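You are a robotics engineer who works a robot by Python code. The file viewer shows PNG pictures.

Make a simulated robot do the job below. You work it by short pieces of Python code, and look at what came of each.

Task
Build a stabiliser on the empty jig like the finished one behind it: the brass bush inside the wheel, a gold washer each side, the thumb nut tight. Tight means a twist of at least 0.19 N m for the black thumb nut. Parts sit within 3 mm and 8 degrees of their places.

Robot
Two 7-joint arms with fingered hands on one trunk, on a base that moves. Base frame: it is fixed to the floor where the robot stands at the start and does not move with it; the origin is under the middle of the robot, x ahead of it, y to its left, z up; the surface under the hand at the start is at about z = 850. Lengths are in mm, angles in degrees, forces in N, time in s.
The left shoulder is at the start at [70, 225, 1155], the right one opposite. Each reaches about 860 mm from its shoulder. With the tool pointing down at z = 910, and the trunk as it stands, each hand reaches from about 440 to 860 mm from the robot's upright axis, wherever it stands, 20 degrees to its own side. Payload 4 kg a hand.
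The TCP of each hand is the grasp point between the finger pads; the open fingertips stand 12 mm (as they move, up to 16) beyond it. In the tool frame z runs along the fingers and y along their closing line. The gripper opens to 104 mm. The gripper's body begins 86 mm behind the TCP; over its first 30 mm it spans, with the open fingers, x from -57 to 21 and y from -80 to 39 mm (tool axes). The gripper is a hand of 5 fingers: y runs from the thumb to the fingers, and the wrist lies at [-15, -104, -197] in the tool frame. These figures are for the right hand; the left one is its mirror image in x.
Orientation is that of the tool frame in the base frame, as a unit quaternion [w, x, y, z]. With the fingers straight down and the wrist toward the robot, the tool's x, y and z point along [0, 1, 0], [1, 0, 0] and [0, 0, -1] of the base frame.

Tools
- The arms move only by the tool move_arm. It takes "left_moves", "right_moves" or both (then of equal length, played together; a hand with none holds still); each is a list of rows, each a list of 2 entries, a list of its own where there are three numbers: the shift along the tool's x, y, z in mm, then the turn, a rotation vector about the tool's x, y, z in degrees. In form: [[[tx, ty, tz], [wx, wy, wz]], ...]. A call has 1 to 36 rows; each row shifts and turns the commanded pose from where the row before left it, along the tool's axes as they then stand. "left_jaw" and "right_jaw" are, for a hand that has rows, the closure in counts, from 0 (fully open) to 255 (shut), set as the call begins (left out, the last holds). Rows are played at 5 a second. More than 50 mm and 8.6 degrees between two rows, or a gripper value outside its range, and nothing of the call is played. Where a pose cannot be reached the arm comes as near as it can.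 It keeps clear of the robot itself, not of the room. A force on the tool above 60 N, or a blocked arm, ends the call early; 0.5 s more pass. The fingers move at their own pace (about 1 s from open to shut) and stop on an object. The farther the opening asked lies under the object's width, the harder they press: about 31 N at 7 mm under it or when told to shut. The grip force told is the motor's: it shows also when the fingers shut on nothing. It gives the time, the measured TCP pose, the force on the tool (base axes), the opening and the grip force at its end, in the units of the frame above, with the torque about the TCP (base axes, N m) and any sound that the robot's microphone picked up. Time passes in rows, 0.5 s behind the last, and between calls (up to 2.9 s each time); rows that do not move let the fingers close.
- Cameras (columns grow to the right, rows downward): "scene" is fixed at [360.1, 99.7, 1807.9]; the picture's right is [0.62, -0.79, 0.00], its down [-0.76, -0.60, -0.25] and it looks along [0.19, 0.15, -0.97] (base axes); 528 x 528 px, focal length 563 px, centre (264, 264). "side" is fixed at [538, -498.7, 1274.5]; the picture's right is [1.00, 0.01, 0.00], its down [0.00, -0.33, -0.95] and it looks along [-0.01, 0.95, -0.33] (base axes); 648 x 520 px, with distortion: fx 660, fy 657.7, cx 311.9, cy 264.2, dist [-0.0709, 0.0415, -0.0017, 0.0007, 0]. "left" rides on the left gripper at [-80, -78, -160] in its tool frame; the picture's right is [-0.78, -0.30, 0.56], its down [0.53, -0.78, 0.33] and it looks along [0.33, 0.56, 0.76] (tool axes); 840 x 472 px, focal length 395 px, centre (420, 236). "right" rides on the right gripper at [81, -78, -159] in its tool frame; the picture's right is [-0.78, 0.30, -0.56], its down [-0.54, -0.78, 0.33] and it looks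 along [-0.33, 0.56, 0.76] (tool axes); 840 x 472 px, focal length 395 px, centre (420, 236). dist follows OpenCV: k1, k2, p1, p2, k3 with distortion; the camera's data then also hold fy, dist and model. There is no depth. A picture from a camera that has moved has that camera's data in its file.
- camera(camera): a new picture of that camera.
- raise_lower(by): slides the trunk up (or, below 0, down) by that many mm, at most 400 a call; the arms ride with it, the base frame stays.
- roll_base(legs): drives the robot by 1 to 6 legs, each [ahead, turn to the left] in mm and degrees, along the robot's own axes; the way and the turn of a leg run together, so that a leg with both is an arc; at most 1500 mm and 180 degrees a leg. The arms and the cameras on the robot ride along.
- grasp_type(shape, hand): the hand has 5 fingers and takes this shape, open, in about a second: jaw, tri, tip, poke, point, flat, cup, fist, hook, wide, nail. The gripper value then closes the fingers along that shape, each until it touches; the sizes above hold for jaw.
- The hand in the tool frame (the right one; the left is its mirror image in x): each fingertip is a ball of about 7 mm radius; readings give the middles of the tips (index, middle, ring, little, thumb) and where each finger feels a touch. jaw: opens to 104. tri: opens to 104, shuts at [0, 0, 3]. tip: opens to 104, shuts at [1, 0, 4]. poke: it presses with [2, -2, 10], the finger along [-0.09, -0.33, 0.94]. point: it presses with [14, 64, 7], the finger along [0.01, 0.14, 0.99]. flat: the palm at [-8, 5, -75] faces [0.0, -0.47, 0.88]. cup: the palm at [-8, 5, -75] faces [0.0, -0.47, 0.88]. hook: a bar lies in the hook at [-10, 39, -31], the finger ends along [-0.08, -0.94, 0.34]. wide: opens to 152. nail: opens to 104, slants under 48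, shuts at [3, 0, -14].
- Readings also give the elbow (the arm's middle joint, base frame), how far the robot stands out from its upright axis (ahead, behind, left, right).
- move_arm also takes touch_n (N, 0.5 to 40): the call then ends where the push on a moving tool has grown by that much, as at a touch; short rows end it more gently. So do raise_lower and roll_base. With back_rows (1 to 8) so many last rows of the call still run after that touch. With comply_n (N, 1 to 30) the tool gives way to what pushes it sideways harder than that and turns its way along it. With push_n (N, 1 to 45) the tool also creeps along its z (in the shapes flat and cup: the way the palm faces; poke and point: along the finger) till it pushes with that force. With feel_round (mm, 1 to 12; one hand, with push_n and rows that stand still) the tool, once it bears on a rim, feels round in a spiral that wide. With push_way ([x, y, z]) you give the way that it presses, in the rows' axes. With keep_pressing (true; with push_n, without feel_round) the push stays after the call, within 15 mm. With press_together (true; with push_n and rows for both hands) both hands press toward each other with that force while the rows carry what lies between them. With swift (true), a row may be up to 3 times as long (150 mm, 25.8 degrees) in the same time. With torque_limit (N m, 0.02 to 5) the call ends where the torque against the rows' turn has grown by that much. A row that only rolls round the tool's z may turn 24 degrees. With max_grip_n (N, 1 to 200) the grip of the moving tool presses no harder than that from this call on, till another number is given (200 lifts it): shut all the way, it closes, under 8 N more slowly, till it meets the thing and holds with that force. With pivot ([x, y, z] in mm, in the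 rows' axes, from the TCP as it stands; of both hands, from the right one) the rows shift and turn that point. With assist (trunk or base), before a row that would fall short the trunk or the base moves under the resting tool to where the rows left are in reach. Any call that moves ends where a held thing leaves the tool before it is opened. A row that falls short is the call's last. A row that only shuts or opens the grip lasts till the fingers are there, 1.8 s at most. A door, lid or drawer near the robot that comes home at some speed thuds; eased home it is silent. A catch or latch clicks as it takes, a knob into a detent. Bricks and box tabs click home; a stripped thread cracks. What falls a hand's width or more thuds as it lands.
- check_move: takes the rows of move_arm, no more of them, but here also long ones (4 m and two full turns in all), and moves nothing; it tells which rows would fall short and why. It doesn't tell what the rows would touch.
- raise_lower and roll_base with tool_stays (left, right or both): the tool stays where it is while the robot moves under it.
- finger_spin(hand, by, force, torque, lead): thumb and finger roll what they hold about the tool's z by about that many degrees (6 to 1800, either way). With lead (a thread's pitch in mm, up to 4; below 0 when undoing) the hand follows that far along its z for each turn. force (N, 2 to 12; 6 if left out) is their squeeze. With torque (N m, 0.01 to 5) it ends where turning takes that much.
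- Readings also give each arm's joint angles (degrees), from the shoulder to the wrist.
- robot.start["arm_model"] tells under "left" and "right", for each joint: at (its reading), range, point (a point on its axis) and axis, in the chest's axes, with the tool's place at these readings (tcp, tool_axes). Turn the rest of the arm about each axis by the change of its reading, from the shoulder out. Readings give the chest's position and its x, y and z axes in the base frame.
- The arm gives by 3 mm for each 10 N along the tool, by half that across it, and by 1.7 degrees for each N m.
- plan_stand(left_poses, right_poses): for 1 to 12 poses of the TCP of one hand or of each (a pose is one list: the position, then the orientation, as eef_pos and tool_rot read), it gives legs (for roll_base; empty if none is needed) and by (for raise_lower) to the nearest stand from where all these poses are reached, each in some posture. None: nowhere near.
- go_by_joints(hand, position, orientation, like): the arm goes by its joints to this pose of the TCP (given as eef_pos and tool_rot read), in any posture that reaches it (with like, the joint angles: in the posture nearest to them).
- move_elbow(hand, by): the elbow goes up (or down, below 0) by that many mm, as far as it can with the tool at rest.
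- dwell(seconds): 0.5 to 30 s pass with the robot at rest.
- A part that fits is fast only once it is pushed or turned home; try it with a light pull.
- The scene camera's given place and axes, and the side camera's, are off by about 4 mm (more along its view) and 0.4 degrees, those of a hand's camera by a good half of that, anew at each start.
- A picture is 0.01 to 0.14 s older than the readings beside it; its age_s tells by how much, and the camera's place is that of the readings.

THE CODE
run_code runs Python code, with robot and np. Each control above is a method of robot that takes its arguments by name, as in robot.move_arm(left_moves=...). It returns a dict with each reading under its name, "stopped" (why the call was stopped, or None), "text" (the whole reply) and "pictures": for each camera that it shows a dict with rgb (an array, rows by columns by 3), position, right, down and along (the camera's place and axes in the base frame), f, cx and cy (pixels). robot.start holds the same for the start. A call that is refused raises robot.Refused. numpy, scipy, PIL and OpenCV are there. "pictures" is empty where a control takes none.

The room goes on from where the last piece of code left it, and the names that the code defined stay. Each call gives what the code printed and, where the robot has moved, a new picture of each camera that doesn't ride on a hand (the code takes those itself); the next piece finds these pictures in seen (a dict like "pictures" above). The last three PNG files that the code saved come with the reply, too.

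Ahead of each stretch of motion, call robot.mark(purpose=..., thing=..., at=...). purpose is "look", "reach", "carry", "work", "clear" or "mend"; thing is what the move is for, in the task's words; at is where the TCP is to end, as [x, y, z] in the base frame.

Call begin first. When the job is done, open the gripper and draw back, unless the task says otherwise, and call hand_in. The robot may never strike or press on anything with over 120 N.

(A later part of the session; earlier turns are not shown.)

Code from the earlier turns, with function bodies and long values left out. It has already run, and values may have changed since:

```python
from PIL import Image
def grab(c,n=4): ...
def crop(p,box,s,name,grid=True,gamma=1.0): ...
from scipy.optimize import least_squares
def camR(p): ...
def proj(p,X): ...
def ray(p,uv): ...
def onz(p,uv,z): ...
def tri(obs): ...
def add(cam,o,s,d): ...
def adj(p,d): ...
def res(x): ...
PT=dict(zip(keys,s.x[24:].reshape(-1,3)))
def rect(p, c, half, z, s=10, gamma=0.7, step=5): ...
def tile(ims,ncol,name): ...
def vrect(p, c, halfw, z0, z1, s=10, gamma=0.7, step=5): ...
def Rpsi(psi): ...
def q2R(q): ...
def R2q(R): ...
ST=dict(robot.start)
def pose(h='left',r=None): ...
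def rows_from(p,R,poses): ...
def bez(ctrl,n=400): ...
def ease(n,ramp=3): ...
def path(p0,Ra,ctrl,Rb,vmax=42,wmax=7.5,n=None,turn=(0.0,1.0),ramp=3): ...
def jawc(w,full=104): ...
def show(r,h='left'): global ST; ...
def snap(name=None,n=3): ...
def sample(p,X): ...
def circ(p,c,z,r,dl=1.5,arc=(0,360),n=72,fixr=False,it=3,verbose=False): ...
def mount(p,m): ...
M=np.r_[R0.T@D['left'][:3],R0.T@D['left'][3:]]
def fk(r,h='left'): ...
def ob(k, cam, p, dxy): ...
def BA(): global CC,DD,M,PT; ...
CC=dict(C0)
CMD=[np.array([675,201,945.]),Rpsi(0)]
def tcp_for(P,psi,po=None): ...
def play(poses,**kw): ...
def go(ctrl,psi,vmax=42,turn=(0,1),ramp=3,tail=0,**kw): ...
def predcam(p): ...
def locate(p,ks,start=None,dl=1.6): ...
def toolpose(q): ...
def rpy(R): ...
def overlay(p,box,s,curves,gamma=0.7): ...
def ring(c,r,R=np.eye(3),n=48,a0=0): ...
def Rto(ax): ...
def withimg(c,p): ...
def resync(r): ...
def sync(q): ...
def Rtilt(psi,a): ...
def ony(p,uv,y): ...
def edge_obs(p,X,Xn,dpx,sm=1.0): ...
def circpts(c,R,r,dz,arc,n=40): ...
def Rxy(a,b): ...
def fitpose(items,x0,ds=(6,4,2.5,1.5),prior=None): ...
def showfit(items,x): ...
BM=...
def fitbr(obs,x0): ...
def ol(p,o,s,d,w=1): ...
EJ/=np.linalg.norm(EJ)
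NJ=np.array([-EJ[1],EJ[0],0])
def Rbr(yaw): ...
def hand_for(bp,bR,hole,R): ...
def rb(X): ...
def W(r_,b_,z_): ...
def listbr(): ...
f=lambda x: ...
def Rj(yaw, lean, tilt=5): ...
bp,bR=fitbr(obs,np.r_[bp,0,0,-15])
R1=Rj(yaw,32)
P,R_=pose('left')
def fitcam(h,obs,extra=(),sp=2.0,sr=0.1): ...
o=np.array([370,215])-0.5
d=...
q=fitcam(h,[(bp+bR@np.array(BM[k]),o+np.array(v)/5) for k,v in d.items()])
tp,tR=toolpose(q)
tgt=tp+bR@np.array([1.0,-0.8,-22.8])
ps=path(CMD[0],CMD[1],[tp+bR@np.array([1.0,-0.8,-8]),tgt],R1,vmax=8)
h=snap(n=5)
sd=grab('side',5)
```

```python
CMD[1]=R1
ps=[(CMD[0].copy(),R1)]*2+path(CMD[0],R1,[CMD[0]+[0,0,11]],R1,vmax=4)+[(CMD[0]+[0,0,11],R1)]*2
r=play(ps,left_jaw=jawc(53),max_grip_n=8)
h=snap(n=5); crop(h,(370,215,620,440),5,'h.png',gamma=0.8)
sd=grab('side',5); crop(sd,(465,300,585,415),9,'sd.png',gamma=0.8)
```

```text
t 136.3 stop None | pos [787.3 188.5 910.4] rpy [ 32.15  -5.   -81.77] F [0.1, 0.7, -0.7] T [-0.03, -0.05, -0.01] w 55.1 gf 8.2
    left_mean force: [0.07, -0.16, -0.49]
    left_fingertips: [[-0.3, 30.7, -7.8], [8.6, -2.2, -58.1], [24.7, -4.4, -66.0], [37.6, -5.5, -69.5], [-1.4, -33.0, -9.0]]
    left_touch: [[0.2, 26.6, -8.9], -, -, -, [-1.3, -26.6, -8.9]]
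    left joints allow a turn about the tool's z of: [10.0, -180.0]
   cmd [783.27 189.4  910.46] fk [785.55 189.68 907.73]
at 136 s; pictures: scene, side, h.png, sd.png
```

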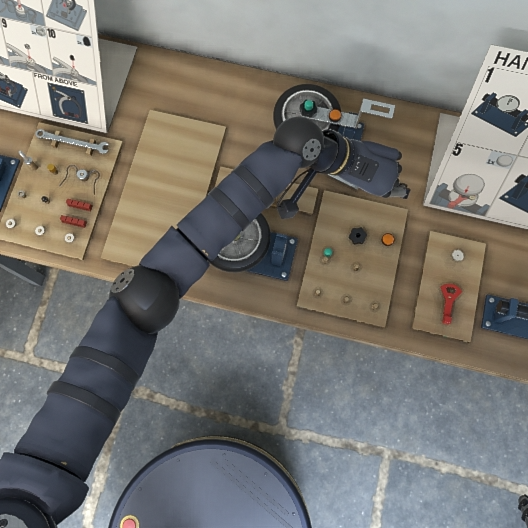

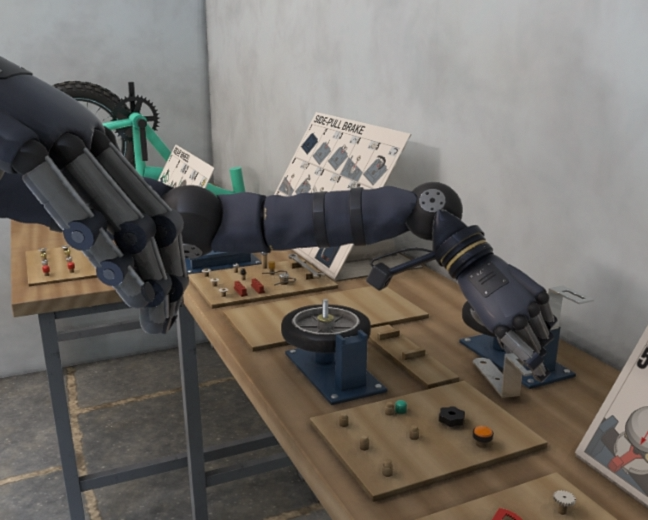

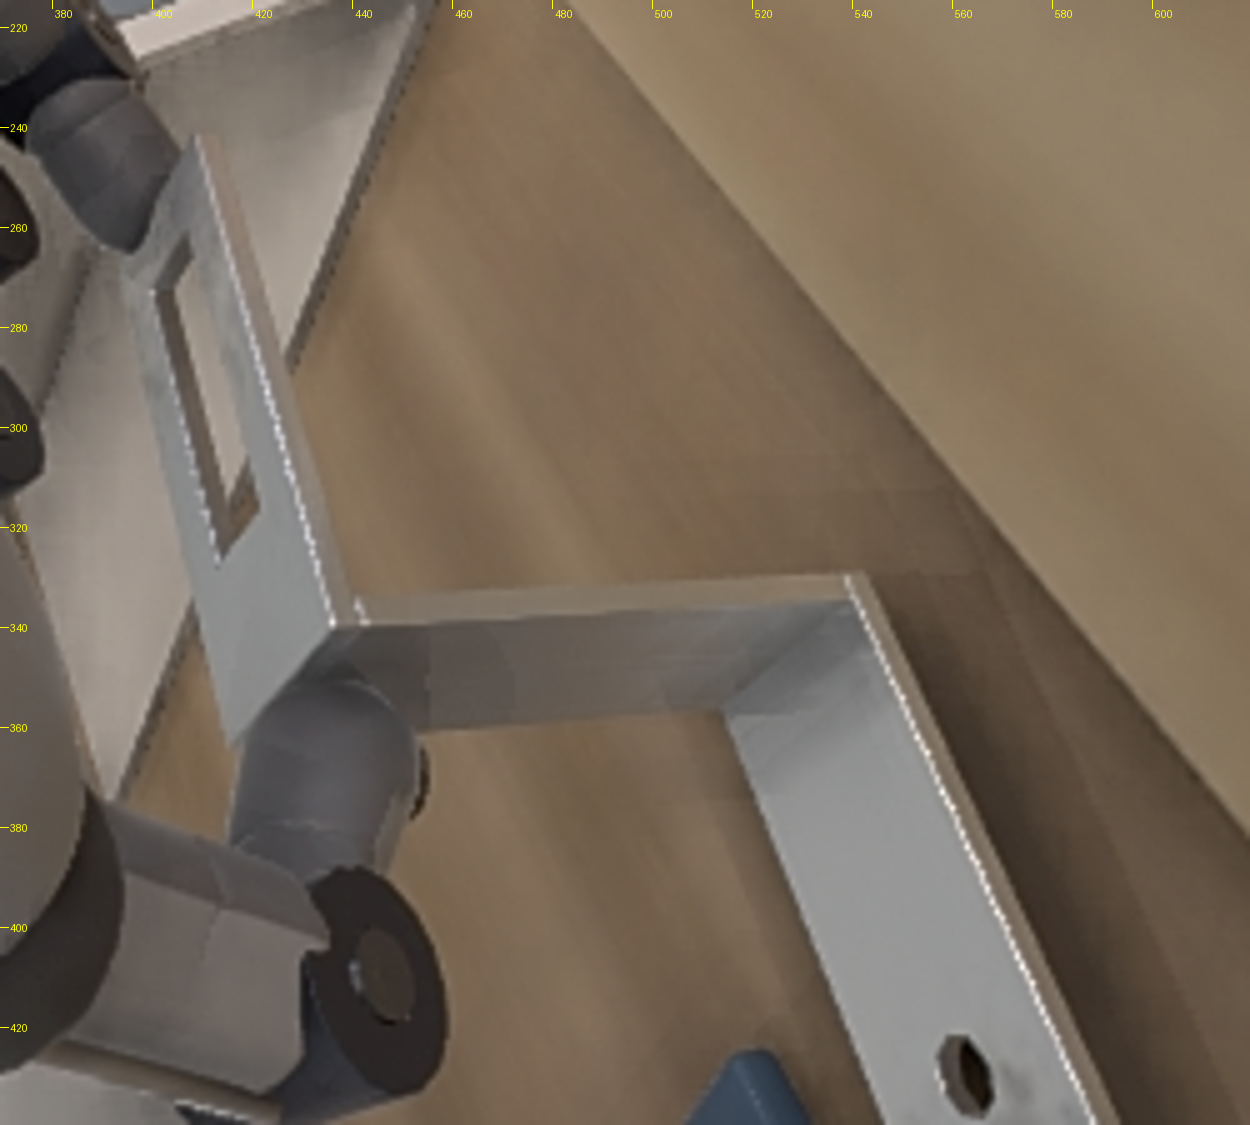

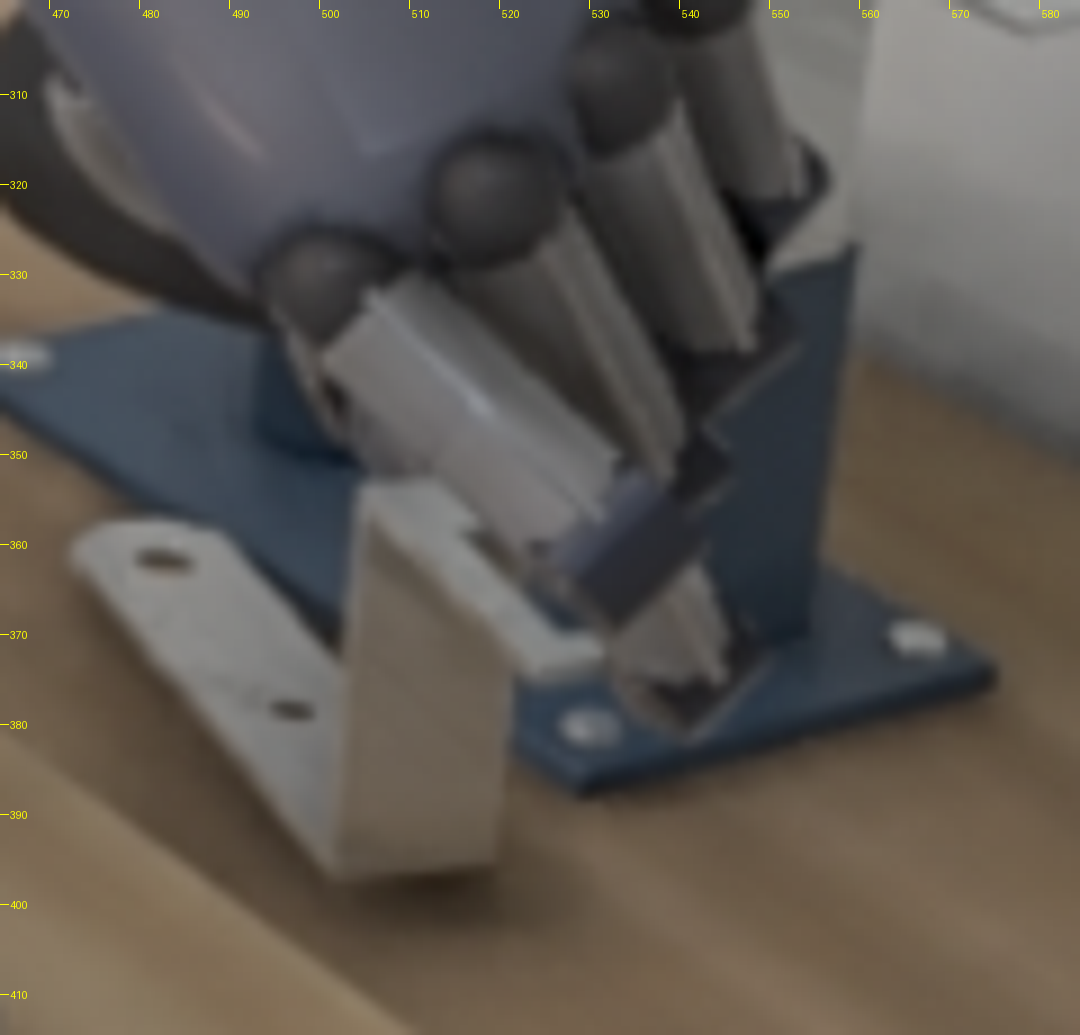

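```python
h_prev=h
q=locate(h,['refl','nut'])
obs=ol(q,np.array([370,215])-0.5,5,{'tFR':(196,137),'tFL':(334,627),'tBL':(231,748),'tBR':(124,268),'sBL':(219,561),'sBR':(153,291),'sFR':(187,236),'sFL':(259,507),'S':(966,1076),'lF':(864,573)})\
 +ol(CC['side'],np.array([465-0.9,300-0.5]),9,{'tFL':(362,483),'lF':(337,882),'lB':(495,866),'B':(164,560),'S':(292,710),'tFR':(525,667)},2)
bp,bR=fitbr(obs,np.r_[bp+[0,0,8],0,0,-15])
tp,tR=toolpose(q); print(tp,rpy(tR),CMD[0])
h=snap(n=5); crop(h,(370,215,620,440),5,'h.png',gamma=0.8)
print(np.abs(h['rgb'].astype(int)-h_prev['rgb'])[215:440,370:620].max(), np.percentile(np.abs(h['rgb'].astype(int)-h_prev['rgb'])[215:440,370:620],99.5))
```

```text
refl [ 2.46 -0.61] 0.0;   nut [ 0.93 -0.99] 0.19;
  d [-0.16 -0.16 -1.39  0.02  0.01 -0.05] res 2.8291722440669957 tcp [786.24 188.97 908.43] cmd [783.27 189.4  910.46]
hole [758.92 300.39 859.47] yaw,pitch,roll [-80.55  -0.69   0.34] res [-0.7 -2.1 -0.  -0.2  0.1  0.4 -1.4  0.1  1.   1.  -0.2 -1.1  0.6 -3.   1.4 -0.1  4.1  1.3  3.2 -1.3  1.6 -0.4  0.5 -0.6  0.6 -0.5  0.1 -0.2  0.7
 -0.4  4.6 -0.9]
[786.67 189.52 908.86] [ 32.16  -5.01 -81.81] [783.27 189.4  910.46]
6 4.0
at 136 s; pictures: h.png
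```

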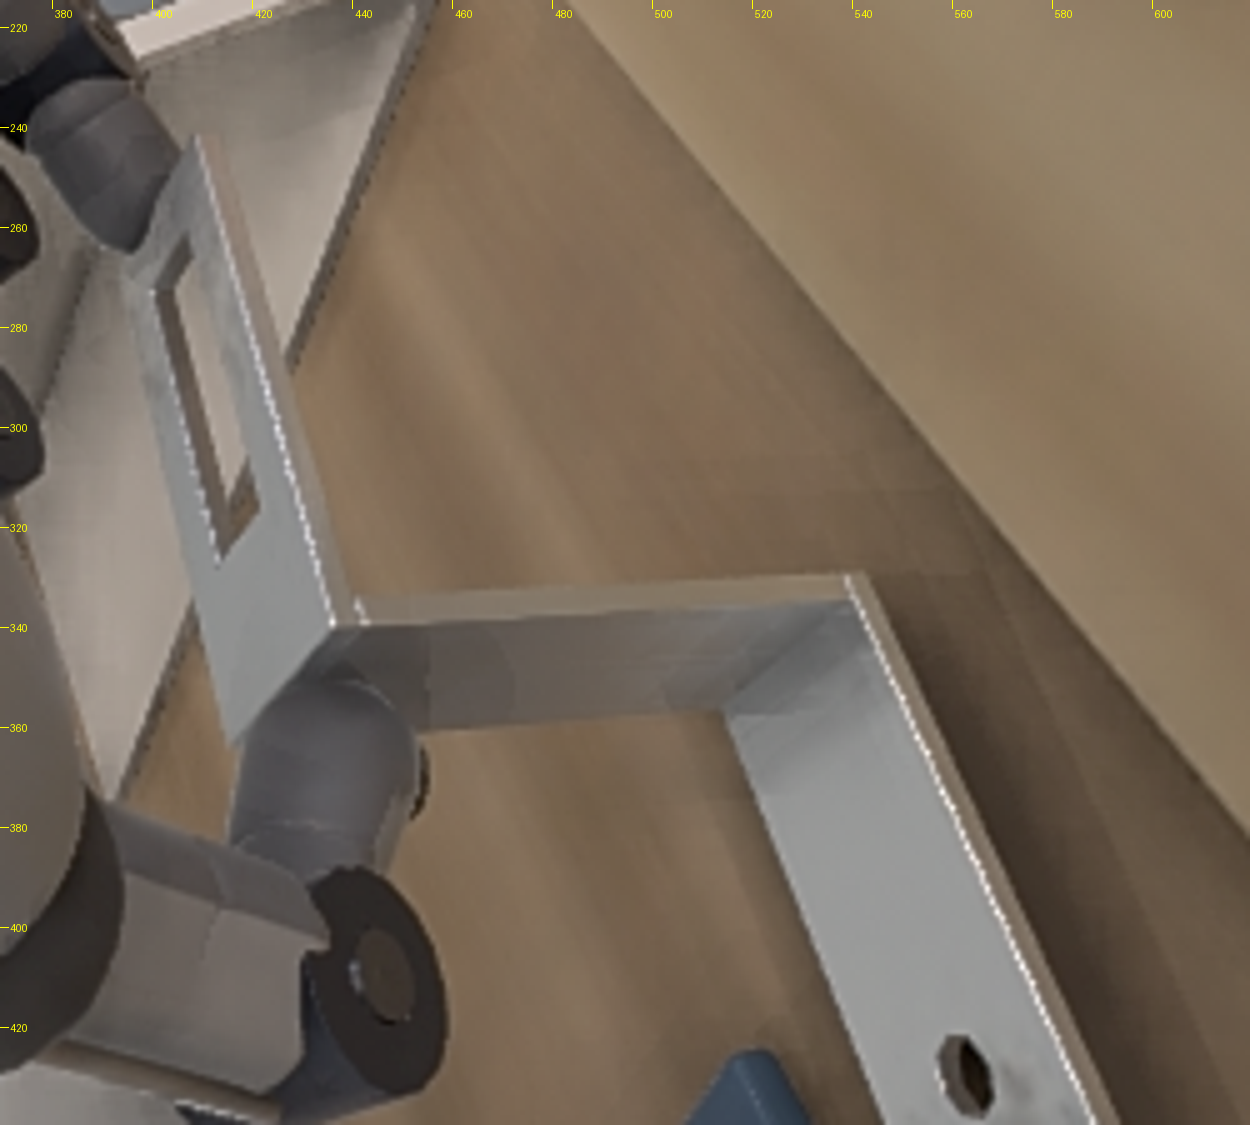

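```python
q=adj(mount(h,M),np.array([-2.8,-0.05,0.05,0,0,-0.02]))
obs=ol(q,np.array([370,215])-0.5,5,{'tFR':(196,137),'tFL':(334,627),'tBL':(231,748),'tBR':(124,268),'sBL':(219,561),'sBR':(153,291),'sFR':(187,236),'sFL':(259,507),'S':(966,1076),'lF':(864,573)})\
 +ol(CC['side'],np.array([465-0.9,300-0.5]),9,{'tFL':(362,483),'lF':(337,882),'lB':(495,866),'B':(164,560),'S':(292,710)},2)
bp,bR=fitbr(obs,np.r_[bp,0,0,-15])
tp,tR=toolpose(q); print(tp,rpy(tR),CMD[0]); CMD[0],CMD[1]=tp.copy(),tR.copy()
bt=(tR.T@(bp-tp),tR.T@bR)
BT=np.array([545.0,317.7,942.8])
P2,R2=hand_for(bp,bR,BT+[0,0,9],Rbr(-65.4)); print(P2,rpy(R2))
N3=np.r_[NJ[:2],0]; E3=np.r_[EJ[:2],0]; UP=np.array([0,0,1.])
ps=path(CMD[0],CMD[1],[CMD[0]-25*N3+22*UP,CMD[0]-60*N3+105*UP,P2+20*N3+18*UP+20*E3,P2],R2,vmax=22,wmax=4,turn=(0.1,0.9),ramp=4)
print(len(ps))
for P,R_ in ps:
    B=P+R_@bt[0]; Rb=R_@bt[1]; print(np.round(rb(B+Rb@[0,11.6,-3])),np.round(rb(B+Rb@[90,-11.6,-3])))
print(rb(BT),rb(PT['mcap']))
c=robot.check_move(left_moves=rows_from(CMD[0],CMD[1],ps+[(P2-[0,0,32],R2)])); print(c['text'])
```

```text
hole [758.74 299.83 859.86] yaw,pitch,roll [-80.54  -0.7    0.43] res [-0.6 -0.8 -0.4 -0.2  0.1 -0.1 -1.2  0.9  1.   1.2 -0.  -0.3  0.7 -1.9  1.3  0.2  1.5 -0.1  1.3 -1.1  1.5 -0.5  0.5 -0.7  0.7 -0.7  0.1 -0.4  0.7
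 -0.5]
[784.08 189.7  910.36] [ 32.16  -5.04 -81.78] [783.27 189.4  910.46]
[ 598.82  217.6  1000.85] [ 31.72  -4.34 -66.6 ]
15
[ 46. 824. 859.] [127. 778. 860.]
[ 46. 818. 865.] [127. 772. 866.]
[ 46. 809. 876.] [127. 763. 877.]
[ 44. 794. 891.] [126. 751. 892.]
[ 40. 779. 909.] [123. 738. 910.]
[ 34. 763. 925.] [118. 725. 926.]
[ 25. 746. 940.] [110. 710. 940.]
[ 13. 728. 950.] [ 99. 695. 950.]
[ -1. 710. 957.] [ 86. 679. 957.]
[-16. 691. 960.] [ 72. 663. 960.]
[-31. 673. 961.] [ 58. 647. 961.]
[-45. 656. 958.] [ 45. 633. 958.]
[-55. 647. 954.] [ 35. 624. 954.]
[-60. 641. 950.] [ 30. 618. 950.]
[-62. 639. 949.] [ 28. 616. 949.]
[-62.07 627.78 942.8 ] [  7.88 876.71 945.47]
every row is in reach
left fingertips at the last pose, as now bent (base frame): [[610.0, 187.0, 978.0], [577.0, 212.0, 1022.0], [585.0, 220.0, 1038.0], [592.0, 225.0, 1048.0], [583.0, 245.0, 974.0]]
at 136 s; pictures: scene, side
```

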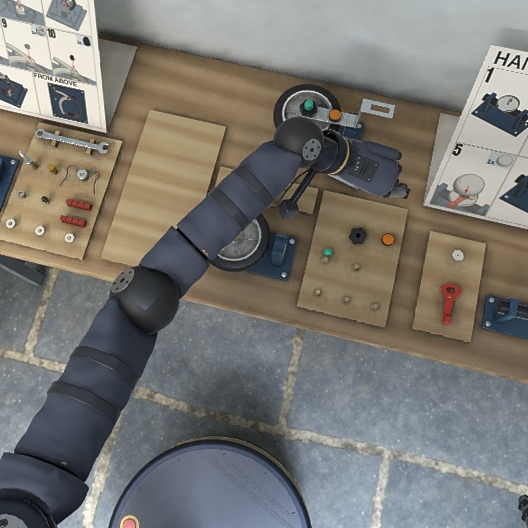

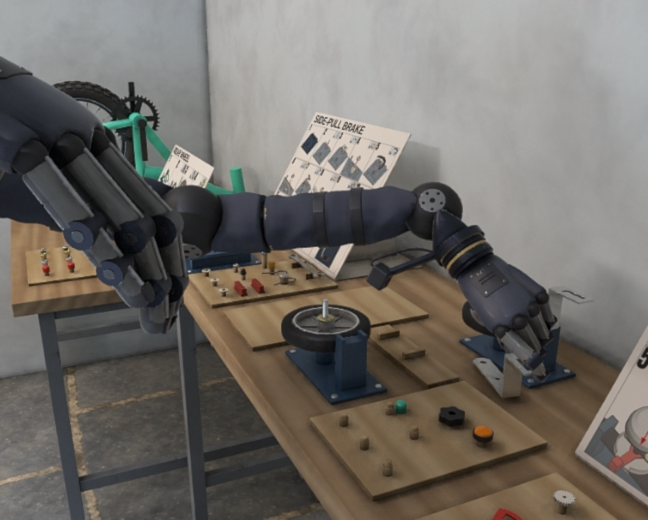

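```python
P2=P2+[0,0,3]
robot.mark(purpose='carry',thing='bracket',at=[float(v) for v in np.round(P2-[0,0,34])])
ps=path(CMD[0],CMD[1],[CMD[0]-25*N3+22*UP,CMD[0]-60*N3+105*UP,P2+20*N3+18*UP+20*E3,P2],R2,vmax=22,wmax=4,turn=(0.1,0.9),ramp=4)
r=play(ps); print(r['left_joint angles'])
h=snap(n=5); Image.fromarray(h['rgb']).resize((1680,944),Image.BICUBIC).save('h0.png'); crop(h,(370,215,640,472),4,'h.png',gamma=0.8)
sd=grab('side',8); crop(sd,(300,265,390,355),12,'sd.png',gamma=0.8)
```

```text
t 139.6 stop None | pos [ 602.   216.9 1004.3] rpy [ 31.67  -4.04 -66.66] F [-0.4, 0.2, -1.4] T [-0.02, -0.05, -0.02] w 55.0 gf 8.2
    left_fingertips: [[-0.3, 30.7, -7.8], [8.6, -2.2, -58.1], [24.7, -4.4, -66.0], [37.6, -5.5, -69.5], [0.1, -32.1, -8.2]]
    left_touch: [[0.4, 27.5, -8.9], -, -, -, [-0.5, -26.7, -8.9]]
    left joints allow a turn about the tool's z of: [170.0, -160.0]
   cmd [ 598.82  217.6  1003.85] fk [ 601.05  216.87 1002.55]
[55.4, 51.0, -41.2, 108.4, 65.6, -65.4, -31.8]
at 140 s; pictures: scene, side, h0.png, h.png, sd.png
```

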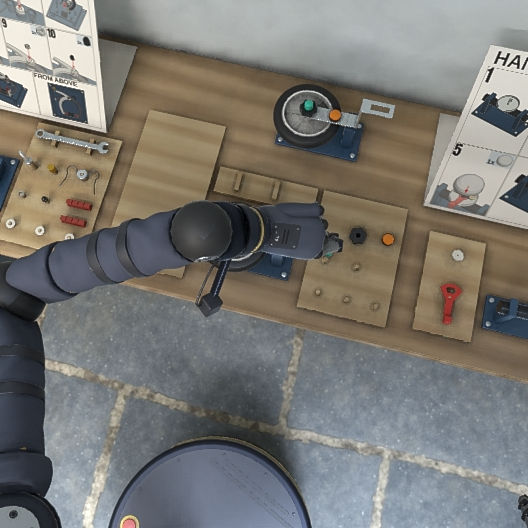

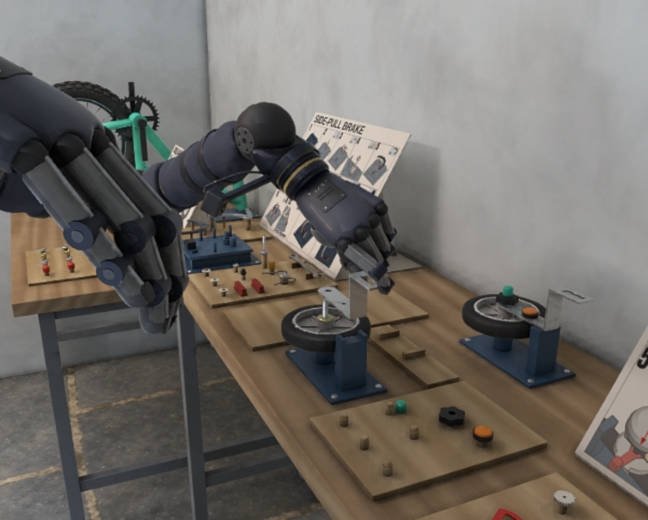

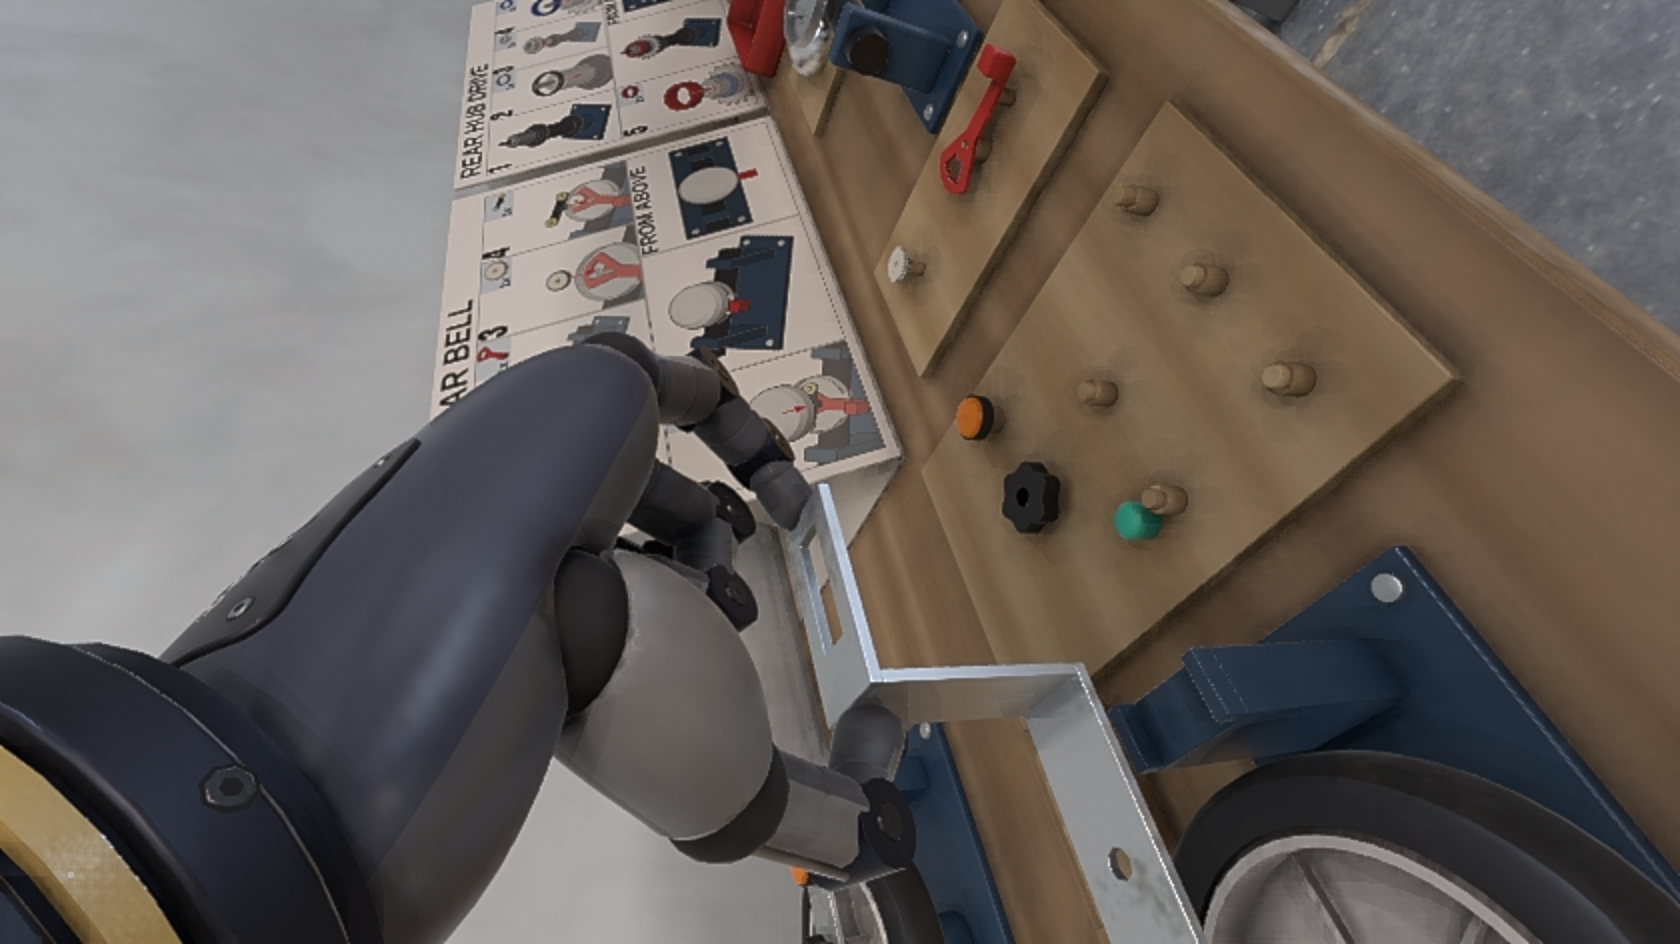

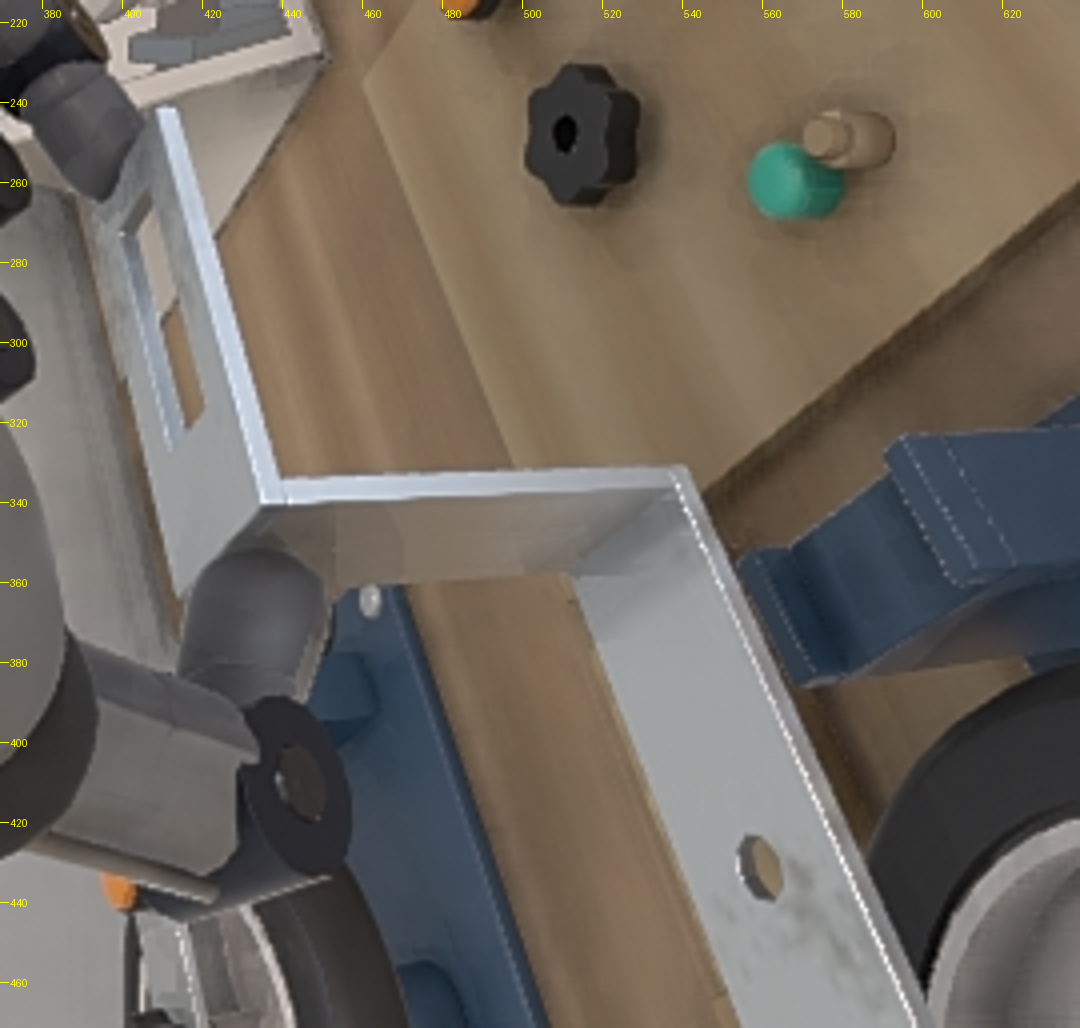

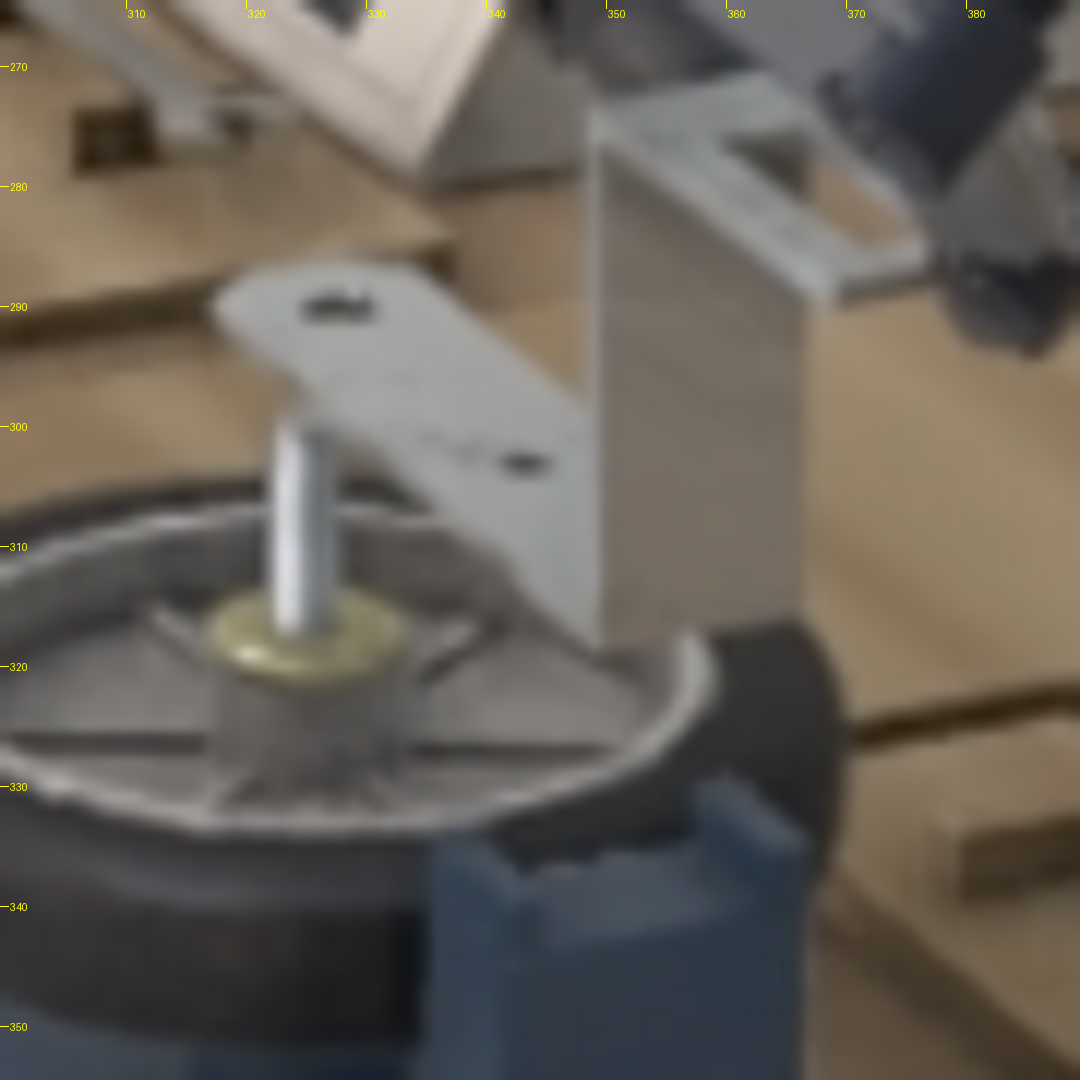

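```python
q=locate(h,['jD','refl','p1','p2','p3','p4'])
print({k:np.round(v,1) for k,v in q['obs'].items()})
tp,tR=toolpose(q); print(tp,rpy(tR),CMD[0])
bp0,bR0=tp+tR@bt[0],tR@bt[1]; print(bp0)
def blob(p,c,rx,ry):
    g=p['rgb'].astype(float).mean(2); x0,y0=int(round(c[0])),int(round(c[1]))
    a=g[y0-ry:y0+ry+1,x0-rx:x0+rx+1]; bg=np.percentile(a,75); w=np.clip(bg-a-6,0,None)
    ys,xs=np.mgrid[y0-ry:y0+ry+1,x0-rx:x0+rx+1]; return np.array([(w*xs).sum(),(w*ys).sum()])/w.sum()
uB=blob(sd,(327.6,290),5,2); uS=blob(sd,(343,303),3,2); print(uB,uS)
g=sd['rgb'].astype(float)
print(np.round(g[303:312,318:333].mean((0,2))))
print(np.round(g[303:312,318:333,2].mean(0)-g[303:312,318:333,0].mean(0)))
print('bolt proj',proj(CC['side'],BT),proj(CC['side'],BT-[0,0,10]))
crop(h,(385,230,465,375),7,'h1.png',gamma=0.9); crop(h,(500,320,610,472),7,'h2.png',gamma=0.9); crop(h,(540,305,720,400),7,'h3.png',gamma=0.6)
```

```text
jD [-0.91 -1.28] 0.08;   refl [3.24 1.46] 0.07;   p1 [1.82 1.39] 0.03;   p2 [1.25 1.92] 0.07;   p3 [0.59 0.48] 0.05;   p4 [0.53 0.72] 0.07;
  d [-0.83  0.05  0.76  0.03  0.02 -0.26] res 3.624910023752534 tcp [ 601.81  218.58 1006.49] cmd [ 598.82  217.6  1003.85]
{'jD': array([700.4, 288.7]), 'refl': array([485.1, 209.1]), 'p1': array([639.8, 188.3]), 'p2': array([597.8, 138. ]), 'p3': array([545.1, 194. ]), 'p4': array([579. , 247.7])}
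[ 601.38  218.02 1005.71] [ 31.64  -3.98 -66.92] [ 598.82  217.6  1003.85]
[547.96 318.69 957.38]
[327.72 290.22] [343.17 303.19]
[ 73.  73.  72.  69. 110. 195. 186. 123.  92.  90.  72.  64.  64.  67.  71.]
[-11. -11. -10.  -7.  -2.   3.   8.   9.   6.   2.  -2.  -5.  -6.  -6.  -5.]
bolt proj [324.93 299.62] [324.88 306.51]
at 140 s; pictures: h1.png, h2.png, h3.png
```

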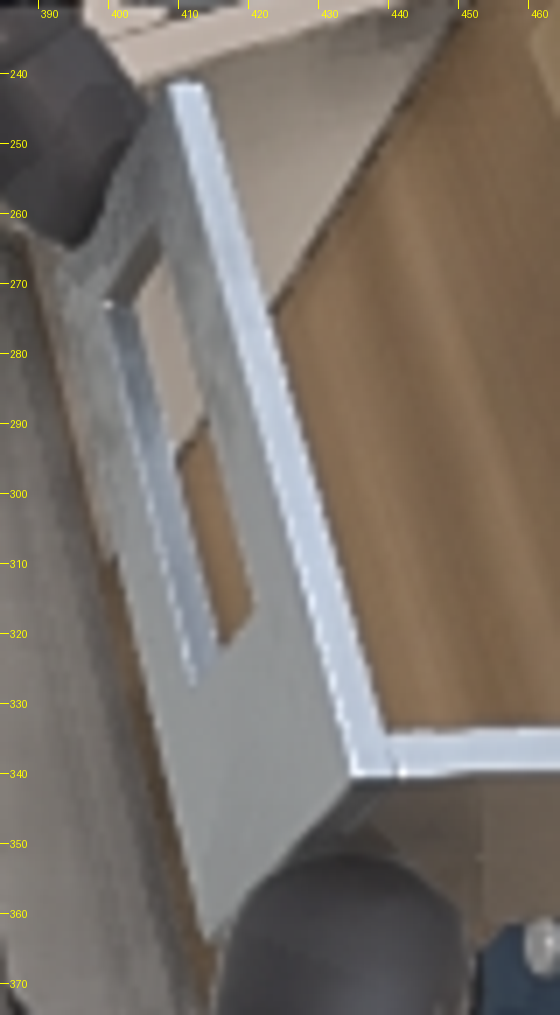

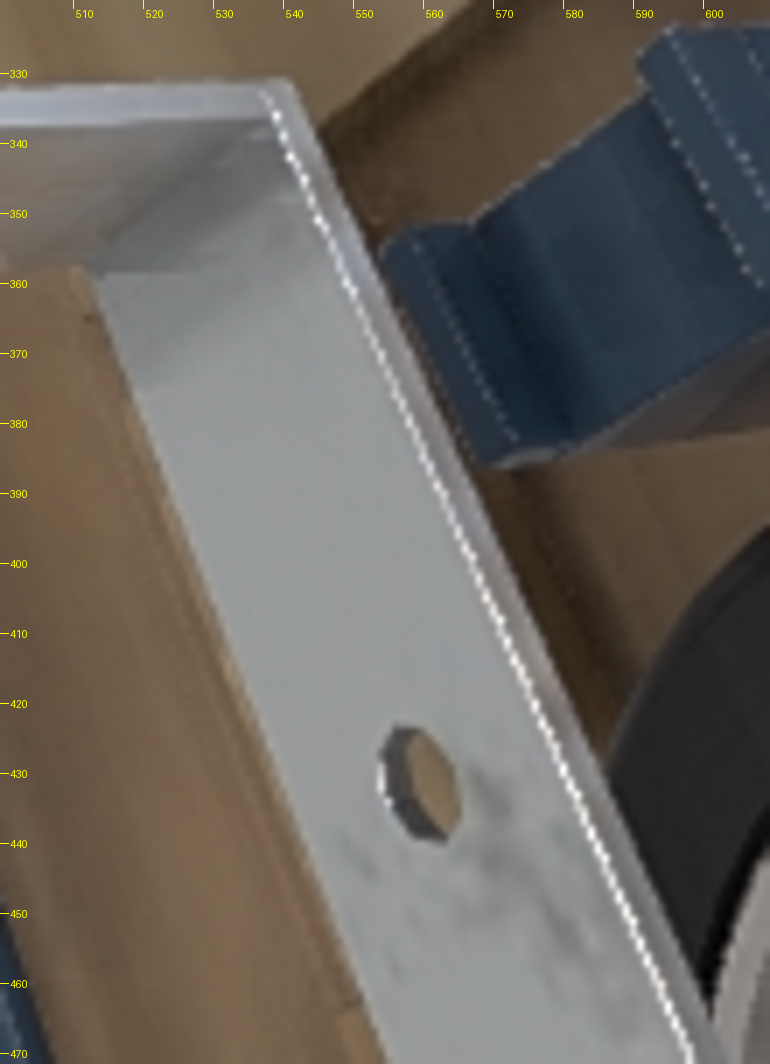

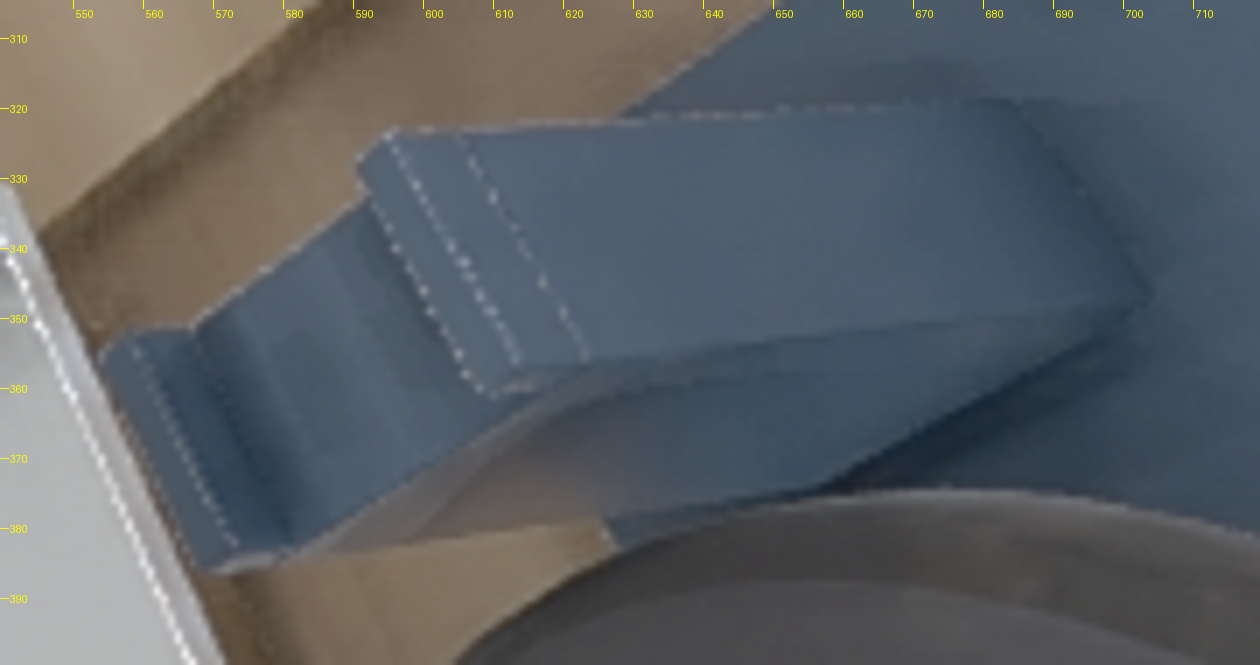

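```python
q=fitcam(h,[(PT['jD'],np.array([693.5,293.0])),(PT['refl'],np.array([484.7,208.2])),(PT['nut'],np.array([511,247.8])),(PT['mD'],np.array([370+371/4-.5,215+601/4-.5]))],sp=3)
q2=locate(h,['jD','refl','p1','p2','p3','p4'],start=q,dl=1.0)
print({k:np.round(v,1) for k,v in q2['obs'].items()})
q=fitcam(h,[(PT[k],v) for k,v in q2['obs'].items()]+[(PT['nut'],np.array([511,247.8]))],sp=3,sr=0.12)
tp,tR=toolpose(q); print(tp,rpy(tR),CMD[0])
BM['iF']=(87.1,-11.6,0); BM['iB']=(87.1,11.6,0); BM['uF']=(139.7,-11.6,53)
obs=ol(q,np.array([385,230])-0.5,7,{'tFR':(168,83),'uF':(205,83),'tFL':(353,779),'tBL':(208,945),'sBL':(192,688),'sBR':(105,303),'sFR':(158,228),'sFL':(254,609)})\
 +ol(q,np.array([500,320])-0.5,7,{'S':(420,784),'lF':(290,78),'iB':(91,273)})\
 +[(CC['side'],'B',uB-[0.4,0],4),(CC['side'],'S',uS-[0.4,0],4)]+ol(CC['side'],np.array([300-0.9,265-0.5]),12,{'lF':(600,652),'lB':(805,622),'tFL':(590,115),'tFR':(828,280)},2)
bp,bR=fitbr(obs,np.r_[tp+tR@bt[0],0,0,0])
for uv in [(490,394),(355,162),(390,132),(520,366),(240,549),(135,346),(100,357),(210,573)]:
    X=onz(q,np.array([540,305])-0.5+np.array(uv)/7,923.7); print(uv,rb(X)-rb(BT))
```

```text
d [-2.8  -0.48 -0.68 -0.01  0.01 -0.03] res [ 0.1  0.1 -0.1 -0.1  0.   0.   0.1 -0.2]
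   jD [0.33 0.44] 0.06;   refl [-0.76  1.  ] 0.08;   p1 [0.72 0.03] 0.07;   p2 [0.54 0.05] 0.12;   p3 [0.83 0.31] 0.08;   p4 [-0.06 -0.43] 0.02;
  d [-3.11 -0.7  -0.87  0.   -0.01 -0.07] res 1.1291261878178034 tcp [ 599.53  217.84 1004.86] cmd [ 598.82  217.6  1003.85]
{'jD': array([693.2, 294. ]), 'refl': array([485.1, 208.8]), 'p1': array([636.1, 188.1]), 'p2': array([594.1, 137.8]), 'p3': array([541.8, 195.9]), 'p4': array([575.7, 247.7])}
d [-3.43 -0.71 -0.69  0.01 -0.04 -0.04] res [-0.2 -0.5 -0.7 -0.4  0.5  0.1  0.2  0.1  0.4 -0.3 -0.3  1.  -0.1  0.4]
[ 598.94  217.93 1004.46] [ 31.69  -4.02 -66.71] [ 598.82  217.6  1003.85]
hole [548.13 319.48 955.83] yaw,pitch,roll [-66.22   0.16   1.18] res [-0.3  0.1 -0.1  0.5  0.7  0.   0.3 -0.   1.5  0.6 -0.1 -0.3  0.3 -1.9  1.4  0.4  1.1 -0.6  0.5 -0.7  0.1 -1.7  0.  -0.5  0.6 -1.5  0.4  0.2  0.3
 -1.5 -0.  -2.9  1.8 -0.8]
(490, 394) [ 69.87 -12.92 -19.1 ]
(355, 162) [ 87.66 -12.49 -19.1 ]
(390, 132) [ 87.86 -16.47 -19.1 ]
(520, 366) [ 70.33 -16.23 -19.1 ]
(240, 549) [ 70.14  14.17 -19.1 ]
(135, 346) [ 86.59  14.83 -19.1 ]
(100, 357) [ 87.54  18.77 -19.1 ]
(210, 573) [ 69.86  18.02 -19.1 ]
at 140 s; pictures: none, as the robot has not moved
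```

```python
CMD[0],CMD[1]=tp.copy(),tR.copy(); bt=(tR.T@(bp-tp),tR.T@bR)
BT=np.array([544.4,317.7,942.8])
P2,R2=hand_for(bp,bR,BT+[0,0,4.6],Rbr(-65.3)); print(P2-CMD[0],rpy(R2))
r=play(path(CMD[0],CMD[1],[np.r_[P2[:2],CMD[0][2]-3],P2],R2,vmax=4,turn=(0,0.8)))
h=snap(n=5); crop(h,(370,215,720,472),3,'h.png',gamma=0.8)
sd=grab('side',8); crop(sd,(300,265,390,355),12,'sd.png',gamma=0.8)
uB=blob(sd,(325,296),5,2); uS=blob(sd,(340.6,309),3,2); print(uB,uS)
```

```text
[-1.25 -0.41 -8.23] [ 30.51  -4.19 -65.7 ]
t 140.9 stop None | pos [600.6 216.9 997. ] rpy [ 30.75  -4.47 -65.7 ] F [0.8, -0.7, -0.8] T [-0.07, -0.02, -0.03] w 55.0 gf 7.9
    left_fingertips: [[-0.3, 30.7, -7.8], [8.6, -2.2, -58.1], [24.7, -4.4, -66.0], [37.6, -5.5, -69.5], [0.1, -32.1, -8.2]]
    left_touch: [[0.2, 27.4, -9.1], -, -, -, [-0.7, -27.4, -8.7]]
    left joints allow a turn about the tool's z of: [170.0, -160.0]
   cmd [597.69 217.52 996.23] fk [599.83 216.73 995.15]
[325.27 296.72] [341.16 309.71]
at 141 s; pictures: scene, side, h.png, sd.png
```

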